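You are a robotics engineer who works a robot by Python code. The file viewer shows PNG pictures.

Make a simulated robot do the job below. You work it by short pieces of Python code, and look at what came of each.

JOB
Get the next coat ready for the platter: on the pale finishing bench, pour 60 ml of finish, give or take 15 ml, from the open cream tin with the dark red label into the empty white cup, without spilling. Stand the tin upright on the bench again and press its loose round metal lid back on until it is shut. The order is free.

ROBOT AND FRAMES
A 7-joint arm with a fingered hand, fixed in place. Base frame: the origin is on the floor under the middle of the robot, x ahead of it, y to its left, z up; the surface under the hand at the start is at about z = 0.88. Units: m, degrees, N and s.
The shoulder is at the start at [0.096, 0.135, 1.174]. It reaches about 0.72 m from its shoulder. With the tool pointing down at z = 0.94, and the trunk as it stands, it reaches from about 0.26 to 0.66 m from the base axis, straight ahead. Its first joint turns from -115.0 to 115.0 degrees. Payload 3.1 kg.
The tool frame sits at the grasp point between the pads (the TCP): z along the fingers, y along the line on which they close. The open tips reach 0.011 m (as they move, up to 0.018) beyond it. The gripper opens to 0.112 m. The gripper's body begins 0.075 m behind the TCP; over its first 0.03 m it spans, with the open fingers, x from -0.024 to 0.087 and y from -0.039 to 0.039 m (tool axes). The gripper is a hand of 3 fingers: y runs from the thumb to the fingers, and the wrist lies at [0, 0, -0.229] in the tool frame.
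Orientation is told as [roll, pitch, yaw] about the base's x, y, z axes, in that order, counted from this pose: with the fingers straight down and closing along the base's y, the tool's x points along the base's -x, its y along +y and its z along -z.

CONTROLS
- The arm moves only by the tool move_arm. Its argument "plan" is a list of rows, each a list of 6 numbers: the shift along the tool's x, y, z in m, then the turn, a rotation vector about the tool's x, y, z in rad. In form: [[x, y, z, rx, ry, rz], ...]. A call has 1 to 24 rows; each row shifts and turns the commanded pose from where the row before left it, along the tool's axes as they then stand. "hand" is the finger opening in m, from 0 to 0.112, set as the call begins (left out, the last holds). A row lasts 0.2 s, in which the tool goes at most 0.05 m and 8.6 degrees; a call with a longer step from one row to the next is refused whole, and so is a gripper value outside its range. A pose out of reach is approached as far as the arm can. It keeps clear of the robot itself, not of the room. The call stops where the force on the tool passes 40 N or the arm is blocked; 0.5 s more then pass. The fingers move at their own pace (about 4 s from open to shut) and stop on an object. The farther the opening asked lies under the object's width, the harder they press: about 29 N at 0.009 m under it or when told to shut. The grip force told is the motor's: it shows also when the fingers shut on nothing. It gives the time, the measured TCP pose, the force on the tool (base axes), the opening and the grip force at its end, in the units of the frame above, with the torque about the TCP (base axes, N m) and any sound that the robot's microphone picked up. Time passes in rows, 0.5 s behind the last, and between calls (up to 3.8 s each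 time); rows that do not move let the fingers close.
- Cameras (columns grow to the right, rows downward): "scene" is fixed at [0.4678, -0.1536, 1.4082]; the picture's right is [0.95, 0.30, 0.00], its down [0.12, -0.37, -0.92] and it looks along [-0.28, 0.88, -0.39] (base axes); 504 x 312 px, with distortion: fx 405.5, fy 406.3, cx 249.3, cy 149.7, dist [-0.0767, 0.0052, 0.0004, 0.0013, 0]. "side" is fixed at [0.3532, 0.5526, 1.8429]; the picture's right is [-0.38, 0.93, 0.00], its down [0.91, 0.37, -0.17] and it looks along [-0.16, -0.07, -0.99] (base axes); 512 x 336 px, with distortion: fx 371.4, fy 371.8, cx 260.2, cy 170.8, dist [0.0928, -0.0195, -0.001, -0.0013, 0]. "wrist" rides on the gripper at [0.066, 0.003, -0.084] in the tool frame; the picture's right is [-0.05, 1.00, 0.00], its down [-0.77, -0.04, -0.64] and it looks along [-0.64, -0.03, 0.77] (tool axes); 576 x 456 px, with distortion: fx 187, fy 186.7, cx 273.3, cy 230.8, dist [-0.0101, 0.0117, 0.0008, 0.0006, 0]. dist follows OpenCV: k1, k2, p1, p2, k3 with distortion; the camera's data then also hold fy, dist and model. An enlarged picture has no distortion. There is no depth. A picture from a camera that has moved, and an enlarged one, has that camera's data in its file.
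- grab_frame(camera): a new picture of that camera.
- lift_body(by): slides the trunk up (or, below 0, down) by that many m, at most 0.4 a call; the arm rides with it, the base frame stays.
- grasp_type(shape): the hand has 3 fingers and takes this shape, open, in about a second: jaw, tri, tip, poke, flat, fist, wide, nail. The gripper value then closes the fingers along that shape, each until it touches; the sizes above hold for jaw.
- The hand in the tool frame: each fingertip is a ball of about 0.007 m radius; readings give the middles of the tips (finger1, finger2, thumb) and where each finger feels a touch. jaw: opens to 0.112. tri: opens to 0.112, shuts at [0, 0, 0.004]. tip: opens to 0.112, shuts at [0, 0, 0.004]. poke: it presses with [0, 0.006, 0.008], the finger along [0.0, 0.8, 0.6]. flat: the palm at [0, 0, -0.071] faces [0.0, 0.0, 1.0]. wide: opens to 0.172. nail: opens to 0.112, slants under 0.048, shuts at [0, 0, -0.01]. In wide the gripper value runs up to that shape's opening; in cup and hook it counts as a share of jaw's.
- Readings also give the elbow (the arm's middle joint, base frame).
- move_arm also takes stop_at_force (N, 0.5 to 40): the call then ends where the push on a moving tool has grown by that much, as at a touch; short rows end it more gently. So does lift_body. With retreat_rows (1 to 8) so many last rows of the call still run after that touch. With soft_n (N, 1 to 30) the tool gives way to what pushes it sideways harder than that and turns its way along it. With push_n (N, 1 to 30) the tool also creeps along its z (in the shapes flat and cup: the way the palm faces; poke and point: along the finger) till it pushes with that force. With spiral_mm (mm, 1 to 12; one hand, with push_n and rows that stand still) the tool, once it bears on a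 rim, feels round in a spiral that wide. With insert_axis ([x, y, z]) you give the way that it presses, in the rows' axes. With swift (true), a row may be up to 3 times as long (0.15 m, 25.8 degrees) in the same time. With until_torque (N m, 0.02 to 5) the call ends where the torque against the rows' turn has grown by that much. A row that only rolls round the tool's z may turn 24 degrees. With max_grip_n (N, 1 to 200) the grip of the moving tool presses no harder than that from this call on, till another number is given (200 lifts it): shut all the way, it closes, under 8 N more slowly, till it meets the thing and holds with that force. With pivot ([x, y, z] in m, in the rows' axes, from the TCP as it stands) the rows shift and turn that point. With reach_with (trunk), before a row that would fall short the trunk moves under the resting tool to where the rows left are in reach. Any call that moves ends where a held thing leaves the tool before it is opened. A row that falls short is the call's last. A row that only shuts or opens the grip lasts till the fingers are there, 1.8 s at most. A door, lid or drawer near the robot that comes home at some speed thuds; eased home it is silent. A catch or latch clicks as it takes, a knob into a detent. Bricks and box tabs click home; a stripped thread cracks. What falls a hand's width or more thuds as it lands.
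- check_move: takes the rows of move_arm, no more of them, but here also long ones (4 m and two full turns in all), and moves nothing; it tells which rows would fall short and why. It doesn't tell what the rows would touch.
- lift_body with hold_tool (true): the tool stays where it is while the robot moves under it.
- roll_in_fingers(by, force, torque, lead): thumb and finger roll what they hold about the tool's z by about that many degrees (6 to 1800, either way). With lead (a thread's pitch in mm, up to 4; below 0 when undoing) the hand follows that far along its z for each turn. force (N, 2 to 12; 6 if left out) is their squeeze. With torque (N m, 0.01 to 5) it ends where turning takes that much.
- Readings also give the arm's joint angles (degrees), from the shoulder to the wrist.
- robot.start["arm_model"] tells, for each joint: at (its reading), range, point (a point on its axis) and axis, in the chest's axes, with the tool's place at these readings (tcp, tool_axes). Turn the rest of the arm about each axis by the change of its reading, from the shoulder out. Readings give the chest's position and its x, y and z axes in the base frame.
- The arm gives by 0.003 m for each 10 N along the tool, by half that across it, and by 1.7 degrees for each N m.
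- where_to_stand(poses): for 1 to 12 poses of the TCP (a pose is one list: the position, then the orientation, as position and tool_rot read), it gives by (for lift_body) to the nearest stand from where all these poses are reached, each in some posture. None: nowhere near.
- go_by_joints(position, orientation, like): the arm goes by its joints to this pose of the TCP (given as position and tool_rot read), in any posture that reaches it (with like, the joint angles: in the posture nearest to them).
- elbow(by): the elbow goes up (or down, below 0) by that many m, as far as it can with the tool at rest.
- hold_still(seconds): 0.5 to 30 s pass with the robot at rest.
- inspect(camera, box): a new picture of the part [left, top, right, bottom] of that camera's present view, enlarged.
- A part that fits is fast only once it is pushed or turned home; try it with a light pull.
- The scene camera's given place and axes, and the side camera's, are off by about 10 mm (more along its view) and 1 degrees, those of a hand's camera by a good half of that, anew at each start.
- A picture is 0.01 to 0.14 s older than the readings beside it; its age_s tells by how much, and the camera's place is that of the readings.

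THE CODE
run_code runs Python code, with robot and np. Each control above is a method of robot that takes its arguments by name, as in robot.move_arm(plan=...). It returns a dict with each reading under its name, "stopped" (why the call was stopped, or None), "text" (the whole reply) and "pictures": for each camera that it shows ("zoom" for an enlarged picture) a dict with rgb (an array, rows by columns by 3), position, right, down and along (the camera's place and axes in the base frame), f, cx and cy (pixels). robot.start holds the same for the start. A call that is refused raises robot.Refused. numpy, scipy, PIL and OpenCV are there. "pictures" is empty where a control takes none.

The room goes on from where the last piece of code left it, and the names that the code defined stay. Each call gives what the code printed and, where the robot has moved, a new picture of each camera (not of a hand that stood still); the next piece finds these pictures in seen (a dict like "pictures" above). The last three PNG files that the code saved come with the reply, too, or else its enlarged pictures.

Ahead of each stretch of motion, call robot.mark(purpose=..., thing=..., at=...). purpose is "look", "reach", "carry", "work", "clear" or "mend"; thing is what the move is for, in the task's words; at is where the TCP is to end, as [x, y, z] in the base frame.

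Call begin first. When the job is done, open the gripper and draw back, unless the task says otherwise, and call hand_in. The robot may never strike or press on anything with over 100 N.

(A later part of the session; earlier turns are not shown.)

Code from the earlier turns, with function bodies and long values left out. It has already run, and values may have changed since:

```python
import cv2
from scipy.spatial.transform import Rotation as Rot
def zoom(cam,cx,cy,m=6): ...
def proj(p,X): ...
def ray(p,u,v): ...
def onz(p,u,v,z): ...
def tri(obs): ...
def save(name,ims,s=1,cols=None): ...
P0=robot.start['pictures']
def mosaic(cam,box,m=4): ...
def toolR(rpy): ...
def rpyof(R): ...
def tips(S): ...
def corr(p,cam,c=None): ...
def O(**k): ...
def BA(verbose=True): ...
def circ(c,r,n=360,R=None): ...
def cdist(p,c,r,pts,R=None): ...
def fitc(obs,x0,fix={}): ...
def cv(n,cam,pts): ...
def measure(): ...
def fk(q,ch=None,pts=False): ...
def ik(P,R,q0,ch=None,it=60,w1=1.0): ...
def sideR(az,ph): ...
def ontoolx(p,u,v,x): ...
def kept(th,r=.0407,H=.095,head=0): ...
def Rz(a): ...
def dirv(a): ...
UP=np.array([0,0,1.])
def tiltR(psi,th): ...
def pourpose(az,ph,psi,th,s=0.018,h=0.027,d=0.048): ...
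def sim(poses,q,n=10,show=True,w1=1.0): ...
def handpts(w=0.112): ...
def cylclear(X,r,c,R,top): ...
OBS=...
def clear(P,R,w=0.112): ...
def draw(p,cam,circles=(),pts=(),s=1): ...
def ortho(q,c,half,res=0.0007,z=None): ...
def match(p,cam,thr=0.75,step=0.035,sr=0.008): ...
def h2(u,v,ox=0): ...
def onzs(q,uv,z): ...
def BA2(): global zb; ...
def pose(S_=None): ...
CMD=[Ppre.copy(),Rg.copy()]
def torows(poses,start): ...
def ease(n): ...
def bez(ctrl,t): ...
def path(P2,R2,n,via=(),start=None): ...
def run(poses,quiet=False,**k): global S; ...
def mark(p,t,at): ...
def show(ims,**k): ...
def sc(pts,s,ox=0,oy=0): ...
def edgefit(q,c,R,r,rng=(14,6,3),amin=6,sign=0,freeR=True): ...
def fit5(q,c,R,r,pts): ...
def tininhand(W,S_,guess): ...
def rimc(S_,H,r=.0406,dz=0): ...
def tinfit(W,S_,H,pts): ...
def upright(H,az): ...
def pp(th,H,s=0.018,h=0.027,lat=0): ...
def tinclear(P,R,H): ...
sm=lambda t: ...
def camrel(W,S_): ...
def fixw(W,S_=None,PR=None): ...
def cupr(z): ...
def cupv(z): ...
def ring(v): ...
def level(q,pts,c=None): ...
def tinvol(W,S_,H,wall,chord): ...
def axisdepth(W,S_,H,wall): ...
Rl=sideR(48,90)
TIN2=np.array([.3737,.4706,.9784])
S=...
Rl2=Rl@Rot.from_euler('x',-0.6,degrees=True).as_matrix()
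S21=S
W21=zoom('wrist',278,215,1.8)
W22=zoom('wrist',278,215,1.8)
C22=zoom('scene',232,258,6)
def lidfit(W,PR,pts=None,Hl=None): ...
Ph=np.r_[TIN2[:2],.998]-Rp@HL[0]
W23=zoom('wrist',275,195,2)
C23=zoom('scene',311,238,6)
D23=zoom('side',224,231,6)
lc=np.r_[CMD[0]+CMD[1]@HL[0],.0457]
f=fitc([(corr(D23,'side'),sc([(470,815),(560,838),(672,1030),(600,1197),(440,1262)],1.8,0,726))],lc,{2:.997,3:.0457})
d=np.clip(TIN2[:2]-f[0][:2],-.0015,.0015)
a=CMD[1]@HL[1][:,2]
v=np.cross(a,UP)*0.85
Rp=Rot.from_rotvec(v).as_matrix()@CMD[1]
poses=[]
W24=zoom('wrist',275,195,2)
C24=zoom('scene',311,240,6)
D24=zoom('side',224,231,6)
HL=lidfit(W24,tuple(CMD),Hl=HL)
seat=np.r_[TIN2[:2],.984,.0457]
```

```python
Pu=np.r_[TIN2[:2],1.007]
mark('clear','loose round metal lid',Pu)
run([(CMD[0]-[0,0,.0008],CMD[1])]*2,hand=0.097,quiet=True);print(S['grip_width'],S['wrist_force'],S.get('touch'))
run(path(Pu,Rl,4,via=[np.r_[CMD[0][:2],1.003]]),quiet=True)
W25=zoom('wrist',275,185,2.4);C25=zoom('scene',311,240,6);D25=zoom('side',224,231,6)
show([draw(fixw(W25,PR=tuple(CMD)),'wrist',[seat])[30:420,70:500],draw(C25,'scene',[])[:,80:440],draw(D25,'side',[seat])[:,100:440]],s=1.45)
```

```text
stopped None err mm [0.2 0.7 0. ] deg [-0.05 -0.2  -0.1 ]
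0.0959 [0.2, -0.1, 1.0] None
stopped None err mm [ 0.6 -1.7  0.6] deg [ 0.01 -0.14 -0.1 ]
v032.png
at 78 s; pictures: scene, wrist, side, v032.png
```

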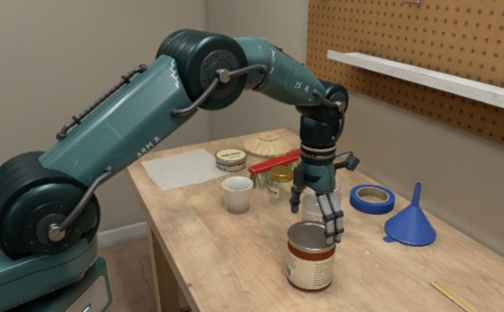

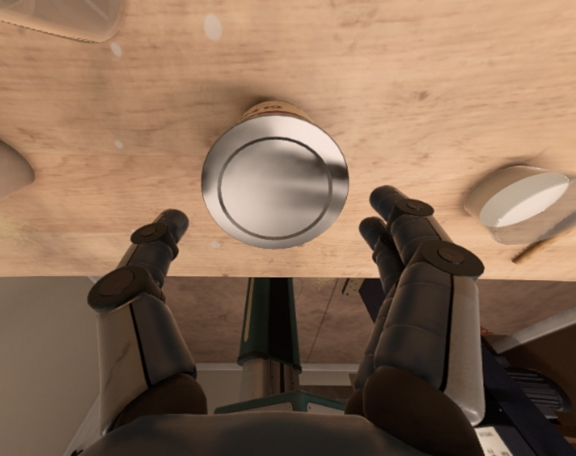

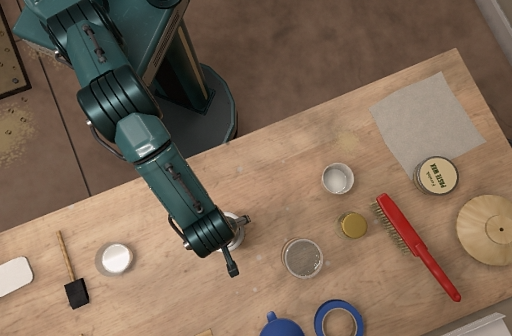

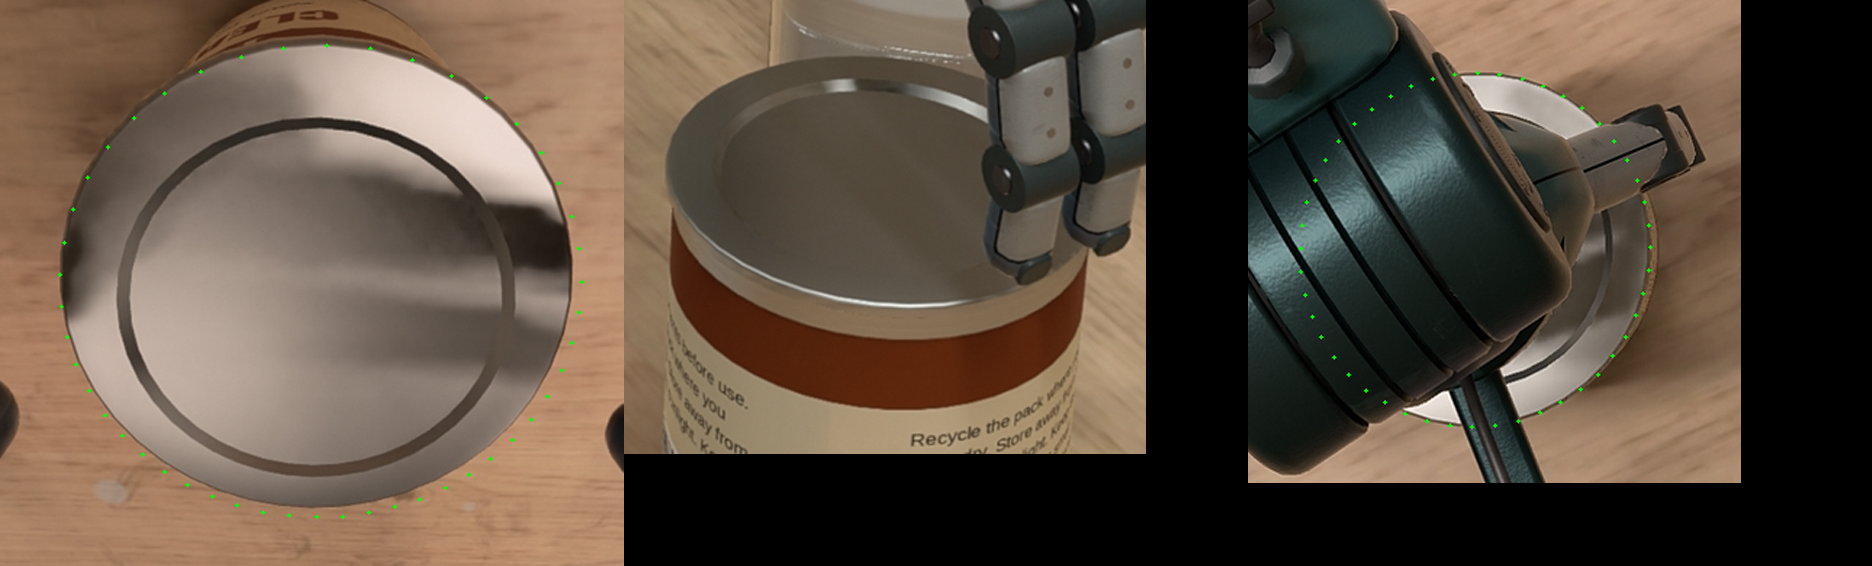

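```python
mark('work','press the metal lid shut on the tin',np.r_[TIN2[:2],.990])
run(path(np.r_[TIN2[:2],.997],Rl,17),hand=0.0,max_grip_n=200)
if not S['stopped'] and S['grip_width']<0.02:
    run([(np.r_[TIN2[:2],.994],Rl)]+[(np.r_[TIN2[:2],.993],Rl)]*9,push_n=30)
C26=zoom('scene',311,240,6);W26=zoom('wrist',275,195,2)
show([C25,C26,W26],s=1.3)
```

```text
clock: 85.8
position: [0.3722, 0.4695, 0.9965]
tool_rot: [0.1, 0.0, -132.1]
wrist_force: [-0.1, -0.2, -0.8]
ft_torque: [0.02, -0.02, -0.01]
grip_width: 0.0026
grip_force: 0.1
shape: jaw
fingertips: [[0.0107, -0.0005, 0.0017], [-0.0101, -0.0007, 0.0017], [0.0003, -0.0008, -0.0027]]
joint angles: [-57.6, 2.0, 52.3, 67.2, 0.2, 60.4, 97.6]
elbow: [0.2495, 0.29, 1.3093]
joints allow a turn about the tool's z of: [80.0, -280.0]
trunk travel left (down, up): [-0.771, 0.219]
chest position: [0.0013, 0.0053, 1.194]
chest axes: [[1.0, 0.0, -0.0009], [0.0, 1.0, -0.0038], [0.0009, 0.0038, 1.0]]
stopped None err mm [-1.5 -1.1 -0.5] deg [-0.07 -0.07 -0.1 ]
clock: 88.3
position: [0.3736, 0.4718, 0.9841]
tool_rot: [-0.3, 0.5, -132.1]
wrist_force: [0.5, -0.2, 30.3]
mean force: [1.37, -0.18, 24.18]
ft_torque: [0.09, 0.2, 0.02]
grip_width: 0.0
grip_force: 29.6
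shape: jaw
fingertips: [[0.0095, -0.0106, -0.003], [-0.0103, -0.008, -0.0033], [0.0005, 0.0079, -0.0038]]
touch: [[0.0071, -0.0082, -0.0011], [-0.0089, -0.0095, 0.0006], [-0.0009, 0.0057, -0.0029]]
joint angles: [-57.5, 1.9, 55.0, 66.0, 0.5, 58.5, 97.5]
elbow: [0.2547, 0.2931, 1.3015]
joints allow a turn about the tool's z of: [80.0, -280.0]
trunk travel left (down, up): [-0.771, 0.219]
chest position: [-0.0019, 0.0006, 1.1943]
chest axes: [[1.0, 0.0, 0.0013], [0.0, 1.0, -0.0006], [-0.0013, 0.0006, 1.0]]
heard: snap
stopped None err mm [-0.1  1.2 -8.9] deg [ 0.57 -0.11 -0.1 ]
v033.png
at 88 s; pictures: scene, wrist, side
```

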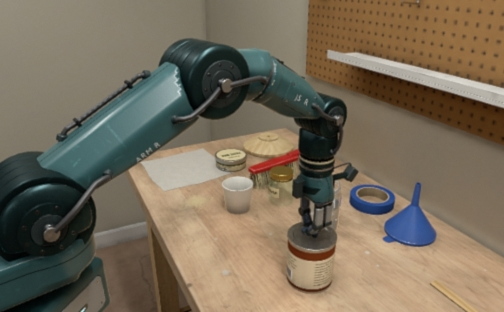

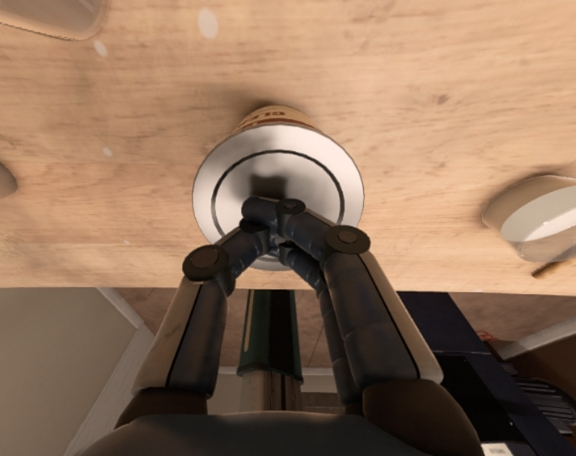

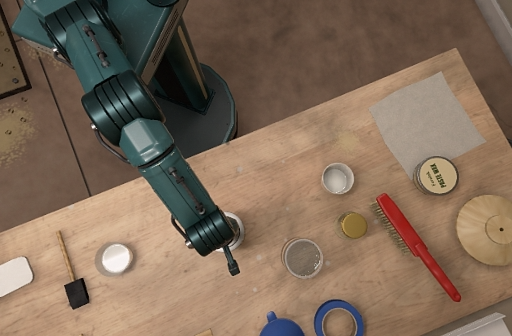

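```python
CMD[0]=np.r_[TIN2[:2],.984]
mark('clear','loose round metal lid',Pu)
run(path(Pu,Rl,4))
C27=zoom('scene',311,240,6)
show([C25['rgb'][20:300,90:440],C26['rgb'][20:300,90:440],C27['rgb'][20:300,90:440]],s=1.75)
```

```text
clock: 89.6
position: [0.3742, 0.4703, 0.9941]
tool_rot: [-0.2, 0.0, -132.0]
wrist_force: [0.6, -0.8, -0.3]
ft_torque: [0.03, -0.03, -0.02]
grip_width: 0.0
grip_force: 29.2
shape: jaw
fingertips: [[0.0103, -0.0057, 0.0018], [-0.0101, -0.0056, 0.0016], [-0.0005, 0.0076, -0.002]]
joint angles: [-57.4, 1.8, 52.6, 67.4, 0.3, 59.7, 97.5]
elbow: [0.2536, 0.2886, 1.3118]
joints allow a turn about the tool's z of: [80.0, -280.0]
trunk travel left (down, up): [-0.771, 0.219]
chest position: [0.0011, 0.0049, 1.1935]
chest axes: [[1.0, -0.0002, -0.0008], [0.0002, 1.0, -0.0038], [0.0008, 0.0038, 1.0]]
stopped None err mm [  0.5  -0.3 -12.9] deg [0.13 0.15 0.  ]
v034.png
at 90 s; pictures: scene, wrist, side, v034.png
```

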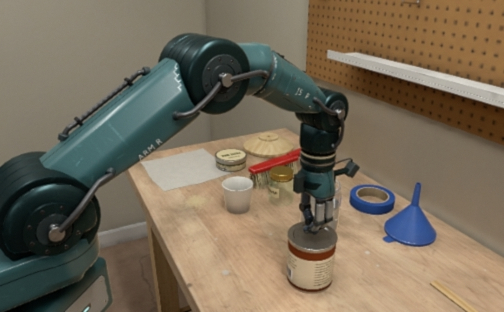

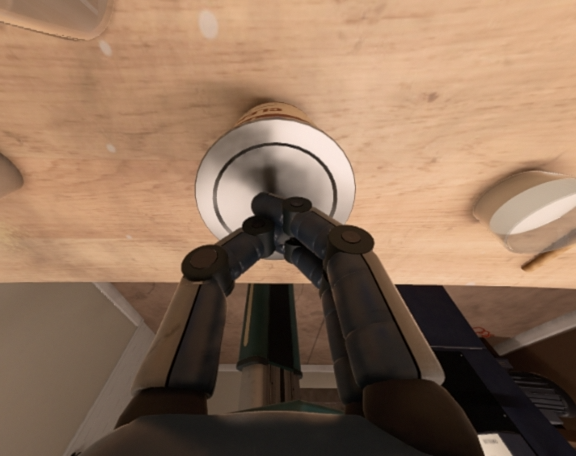

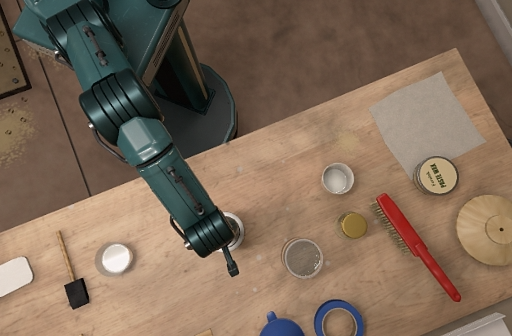

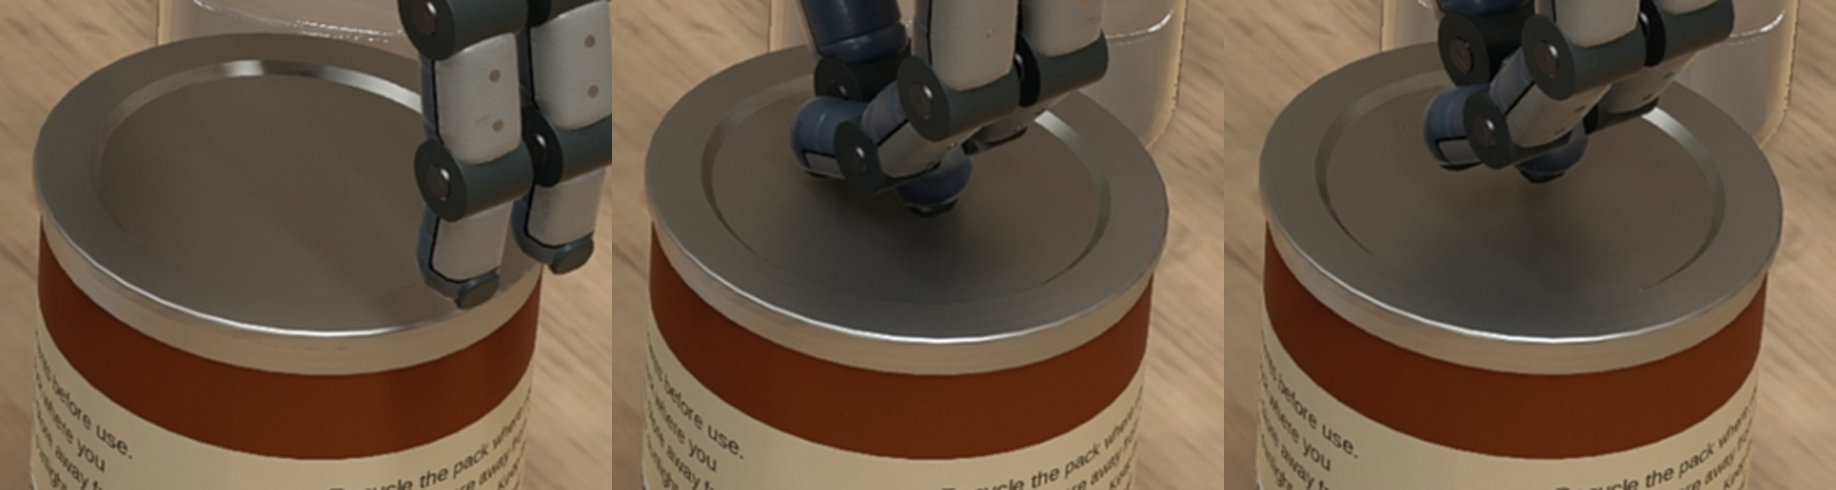

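```python
CMD[0]=np.r_[TIN2[:2],.9942]
Pq=np.r_[TIN2[:2],.9845]
mark('reach','metal lid on the tin',Pq)
run(path(np.r_[TIN2[:2],1.002],Rl,4)+[(np.r_[TIN2[:2],1.002],Rl)]*10,hand=0.102,quiet=True);print(S['grip_width'],S['clock'])
if S['grip_width']>0.099:
    run(path(Pq,Rl,4),quiet=True)
    run([tuple(CMD)],hand=0.084,max_grip_n=6)
    C28=zoom('scene',311,256,4)
    show([C28],s=2)
```

```text
stopped None err mm [ 0.3  0.4 -0.2] deg [0.13 0.15 0.  ]
0.1031 92.4
stopped None err mm [0.2 0.  0.3] deg [0.13 0.15 0.  ]
clock: 95.1
position: [0.3741, 0.4704, 0.985]
tool_rot: [-0.2, 0.0, -132.0]
wrist_force: [0.2, -0.6, -0.2]
mean force: [0.51, -0.31, -0.02]
ft_torque: [0.0, 0.04, 0.02]
grip_width: 0.0887
grip_force: 5.6
shape: jaw
fingertips: [[0.0099, 0.0499, 0.005], [-0.01, 0.0501, 0.0051], [0.0004, -0.0505, 0.0041]]
touch: [[0.0086, 0.0447, 0.0043], [-0.0088, 0.0452, 0.0051], [0.0017, -0.0461, 0.0036]]
joint angles: [-57.3, 1.7, 53.9, 67.3, 0.3, 58.5, 97.6]
elbow: [0.2547, 0.2898, 1.3037]
joints allow a turn about the tool's z of: [80.0, -280.0]
trunk travel left (down, up): [-0.771, 0.219]
chest position: [0.0013, 0.0048, 1.1936]
chest axes: [[1.0, 0.0, -0.001], [0.0, 1.0, -0.0036], [0.001, 0.0036, 1.0]]
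stopped None err mm [ 0.4 -0.2  0.5] deg [0.13 0.15 0.  ]
v035.png
at 95 s; pictures: scene, wrist, side, v035.png
```

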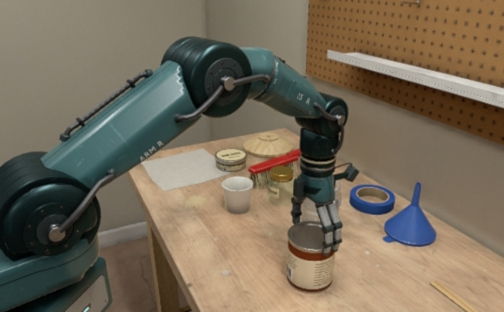

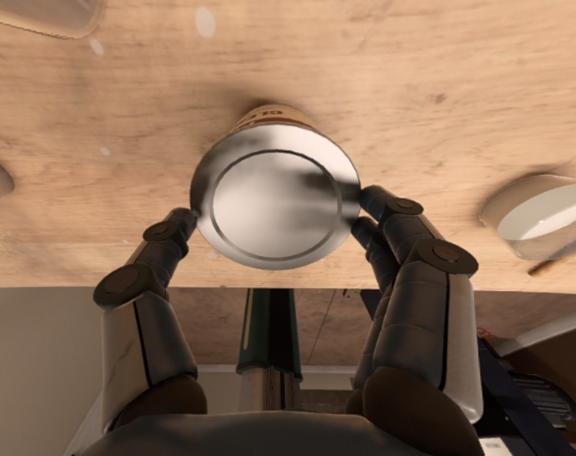

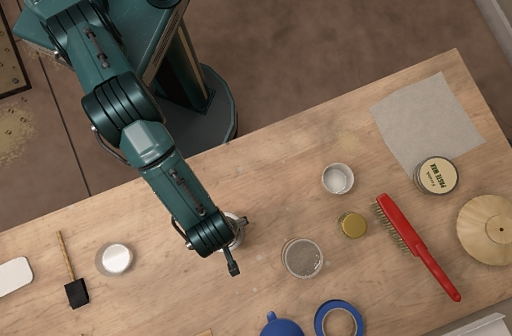

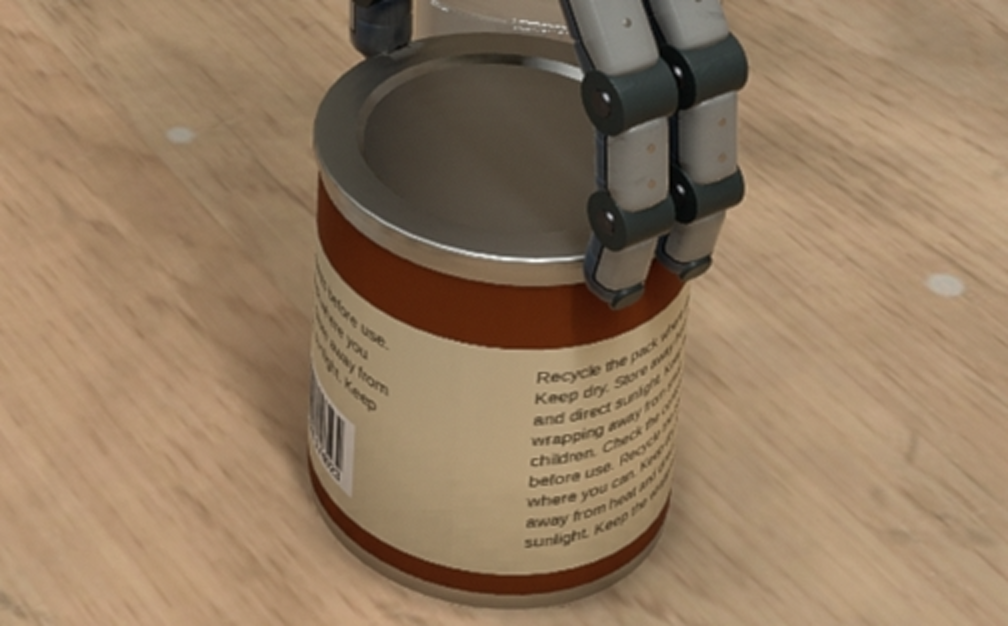

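```python
mark('work','check the metal lid with a light pull',Pq+[0,0,.0035])
run(path(Pq+[0,0,.0035],Rl,3)+[(Pq+[0,0,.0035],Rl)]*2)
C29=zoom('scene',311,256,4)
run(path(Pq,Rl,3),quiet=True);print(S['wrist_force'])
C30=zoom('scene',311,256,4)
def shift(a,b,box):
    x0,y0,x1,y1=box;g=lambda p:p['rgb'][y0:y1,x0:x1].astype(np.float32).mean(2)
    return np.round(cv2.phaseCorrelate(g(a),g(b),cv2.createHanningWindow((x1-x0,y1-y0),cv2.CV_32F))[0],1)
print('label shift px',shift(C28,C29,(260,170,340,285)),shift(C28,C30,(260,170,340,285)))
show([c['rgb'][:,130:390] for c in(C28,C29,C30)],s=2.2)
```

```text
clock: 96.7
position: [0.3729, 0.4695, 0.9887]
tool_rot: [-0.4, -0.1, -132.1]
wrist_force: [-0.3, 1.1, -0.3]
mean force: [-0.08, 0.47, -0.41]
ft_torque: [0.12, 0.07, 0.01]
grip_width: 0.0864
grip_force: 5.9
shape: jaw
fingertips: [[0.0101, 0.0484, 0.0053], [-0.0101, 0.0476, 0.0045], [0.0004, -0.0505, 0.0041]]
touch: [[0.0097, 0.0429, 0.0052], [-0.0091, 0.0431, 0.0055], [0.0004, -0.0472, 0.0084]]
joint angles: [-57.2, 1.7, 53.3, 67.7, 0.6, 58.7, 97.3]
elbow: [0.2534, 0.2899, 1.3068]
joints allow a turn about the tool's z of: [80.0, -280.0]
trunk travel left (down, up): [-0.771, 0.219]
chest position: [0.001, 0.005, 1.1936]
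chest axes: [[1.0, 0.0, -0.0008], [0.0, 1.0, -0.0038], [0.0008, 0.0038, 1.0]]
stopped None err mm [-0.8 -1.1  0.7] deg [ 0.19  0.36 -0.1 ]
stopped None err mm [-0.1 -0.9  2.8] deg [ 0.48  0.38 -0.1 ]
[-0.1, -0.2, 4.3]
label shift px [-0.9 -4.6] [-1.  -2.6]
v036.png
at 97 s; pictures: scene, wrist, side, v036.png
```

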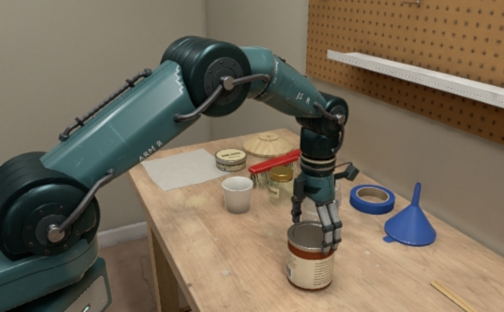

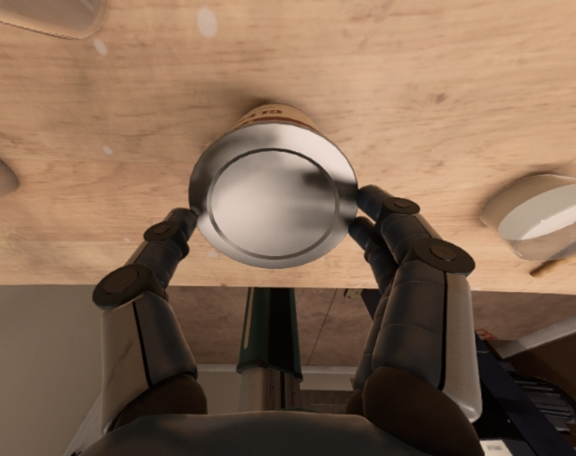

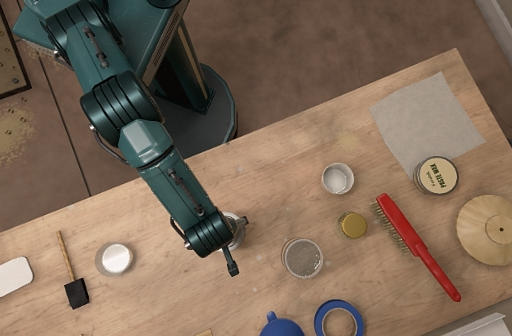

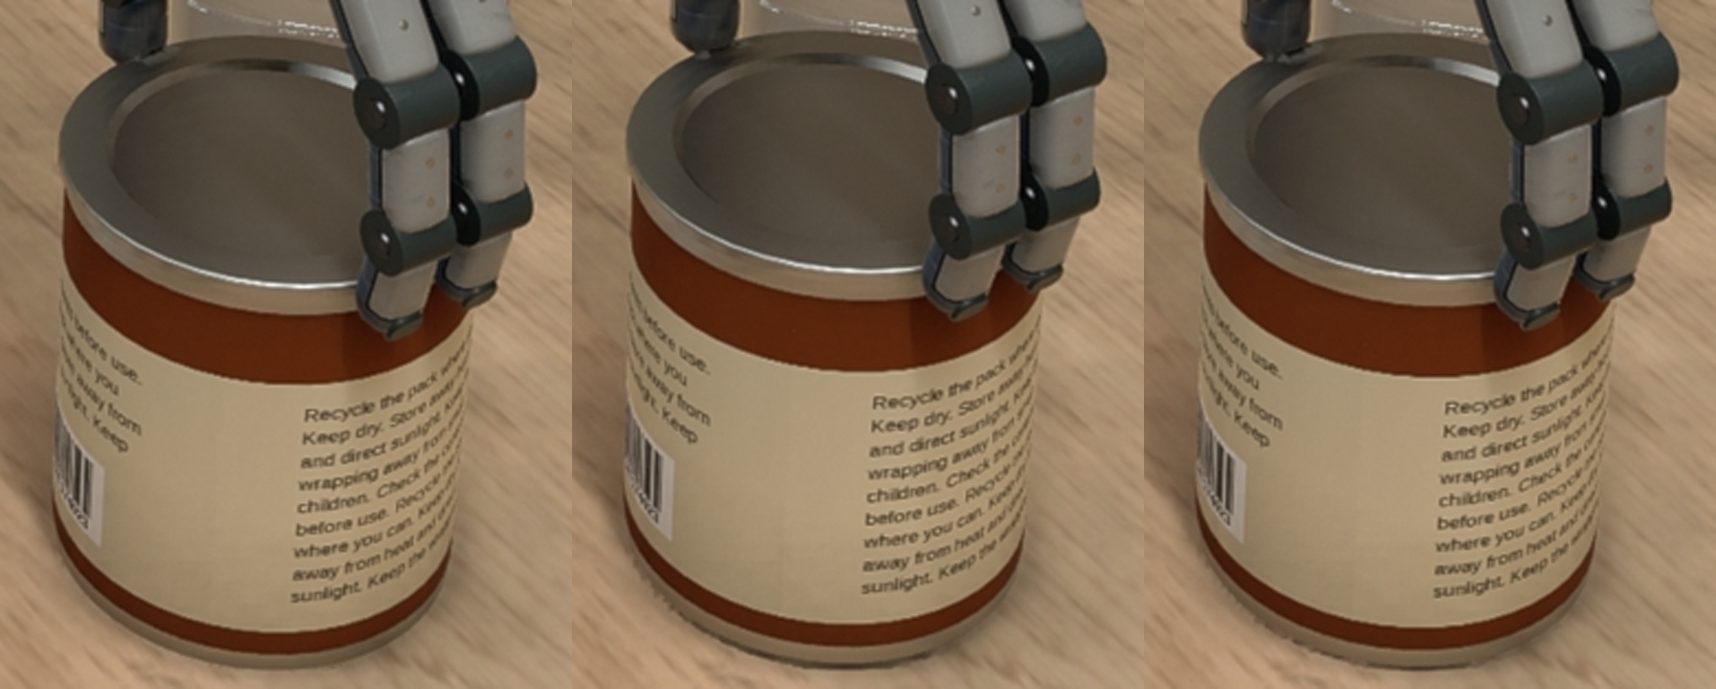

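```python
Pe=np.array([.31,.385,1.10])
mark('clear','metal lid on the tin',Pe)
run([tuple(CMD)],hand=0.112,quiet=True);print(S['grip_width'],S.get('heard'))
run(path(Pe,Rl,9,via=[np.r_[TIN2[:2],1.07]]))
Cf=zoom('scene',311,256,4);Df=zoom('side',224,231,6);Dc=zoom('side',338,178,6);Cc=zoom('scene',237,200,5)
show([Cf,Df,Cc,draw(Dc,'side',[ring(45+3.9),ring(75+3.9)])],s=1.6,cols=2)
g=robot.grab_frame(camera='side')['pictures']['side']
show([P0['side'],g],s=1.7)
```

```text
stopped None err mm [1.8 0.7 4. ] deg [ 0.6   0.67 -0.1 ]
0.112 None
clock: 102.4
position: [0.3108, 0.3849, 1.1006]
tool_rot: [-0.2, 0.1, -132.0]
wrist_force: [0.7, 0.1, 0.4]
ft_torque: [-0.01, 0.04, 0.02]
grip_width: 0.112
grip_force: 0.1
shape: jaw
fingertips: [[0.0106, 0.0627, 0.0051], [-0.0101, 0.0625, 0.005], [0.0, -0.0643, 0.0041]]
joint angles: [-57.8, 1.8, 16.6, 102.0, 0.3, 61.1, 97.9]
elbow: [0.191, 0.2023, 1.4086]
joints allow a turn about the tool's z of: [80.0, -280.0]
trunk travel left (down, up): [-0.771, 0.219]
chest position: [0.0002, 0.0029, 1.1917]
chest axes: [[1.0, 0.0, -0.0005], [0.0, 1.0, -0.0033], [0.0005, 0.0033, 1.0]]
stopped None err mm [ 0.8 -0.1  0.6] deg [0.21 0.08 0.  ]
v037.png
v038.png
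at 102 s; pictures: scene, wrist, side, v037.png, v038.png
```

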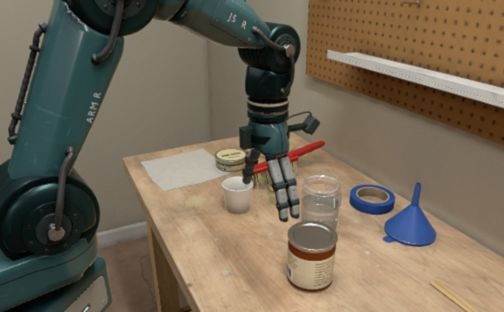

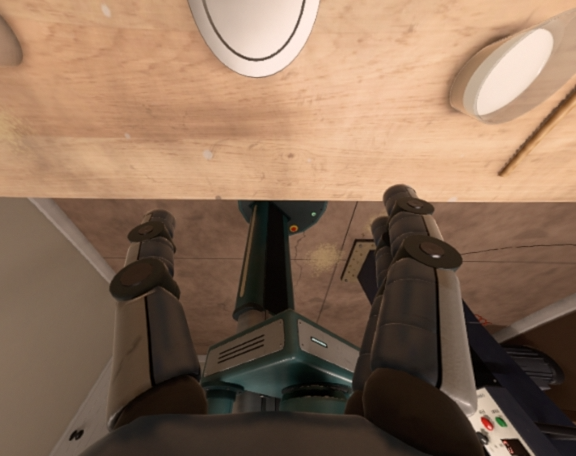

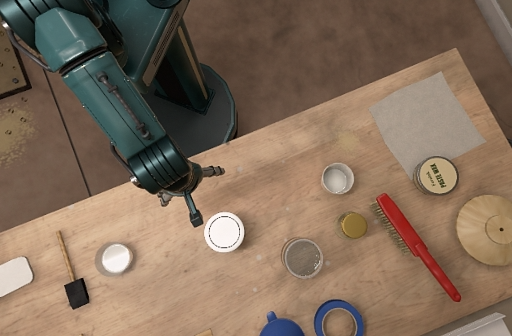

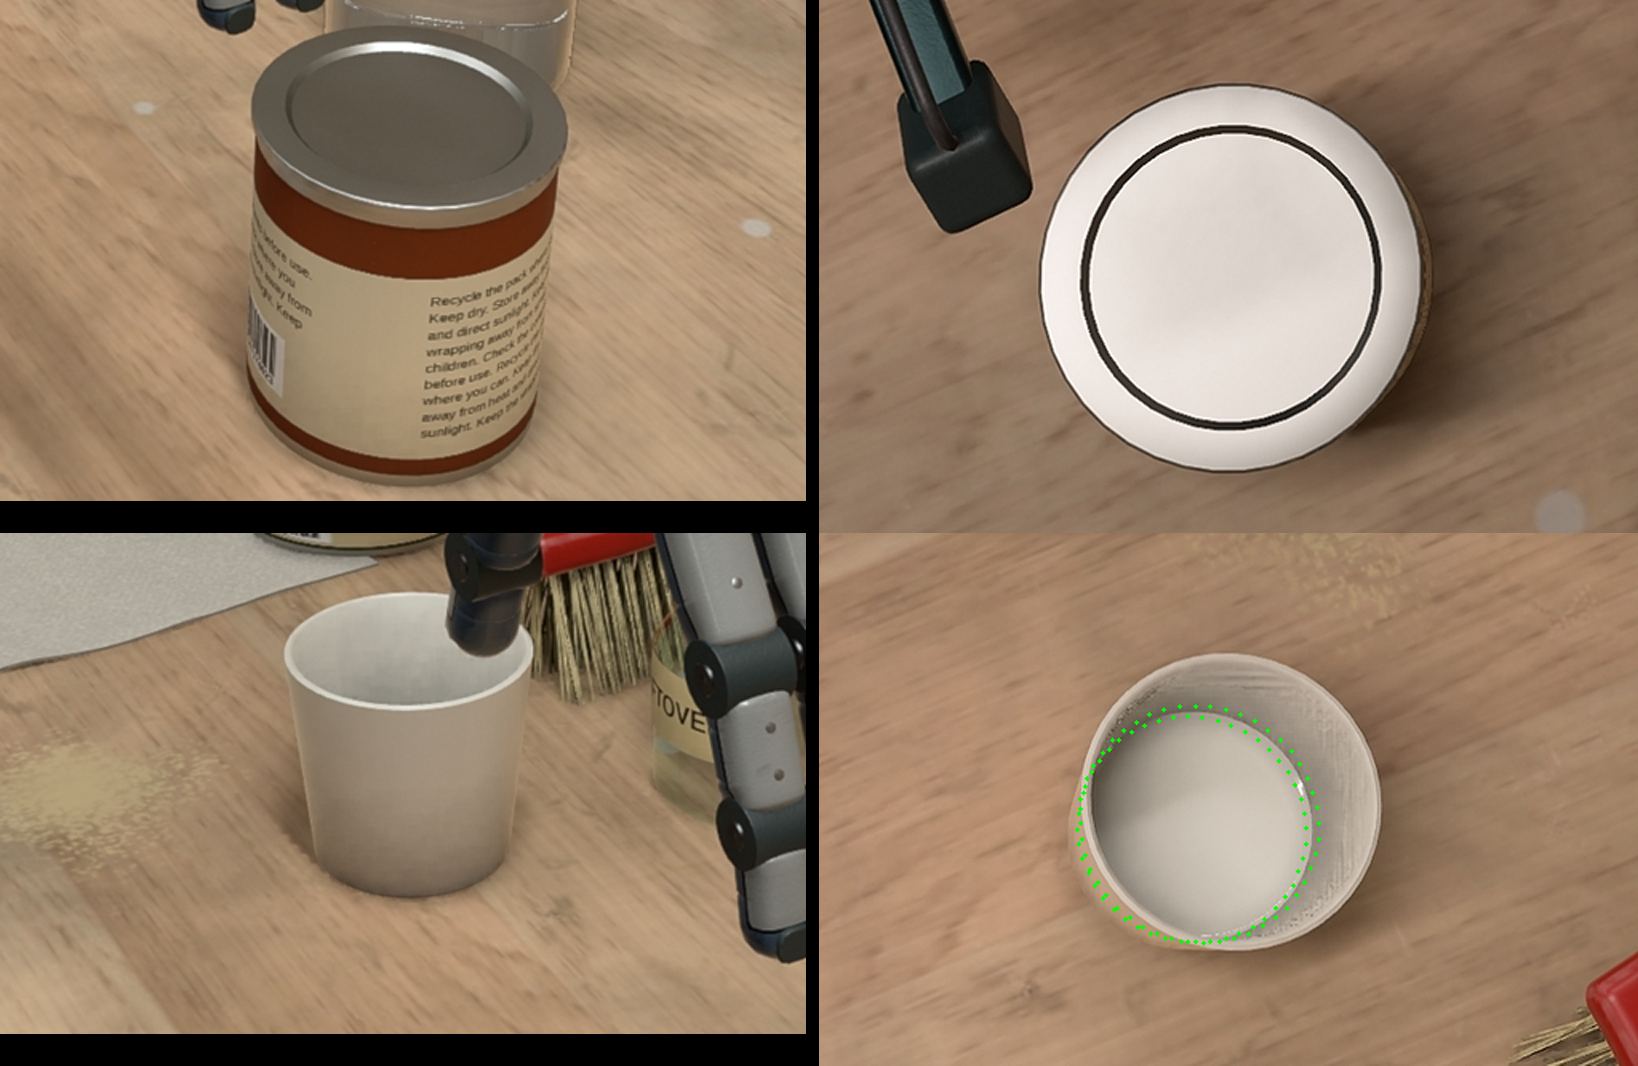

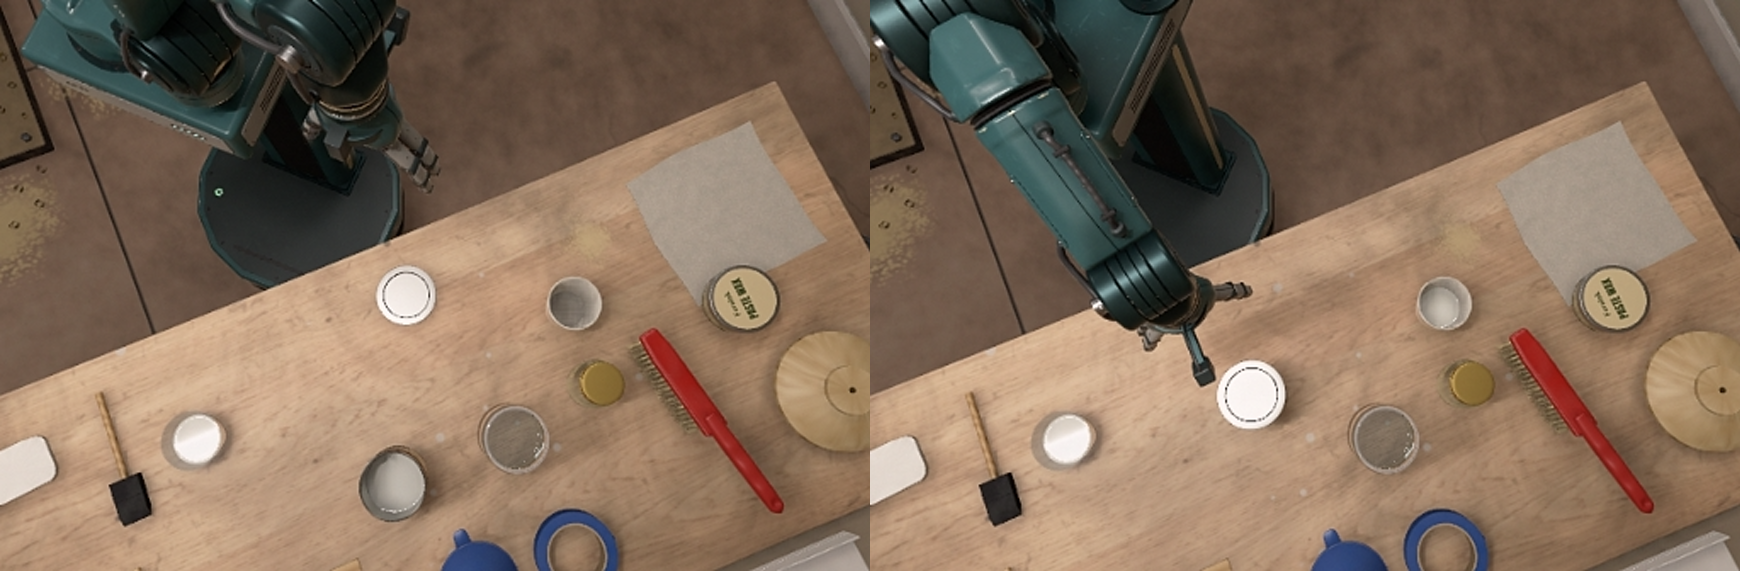

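Request:
hand_in()

```text
Handed in.
```

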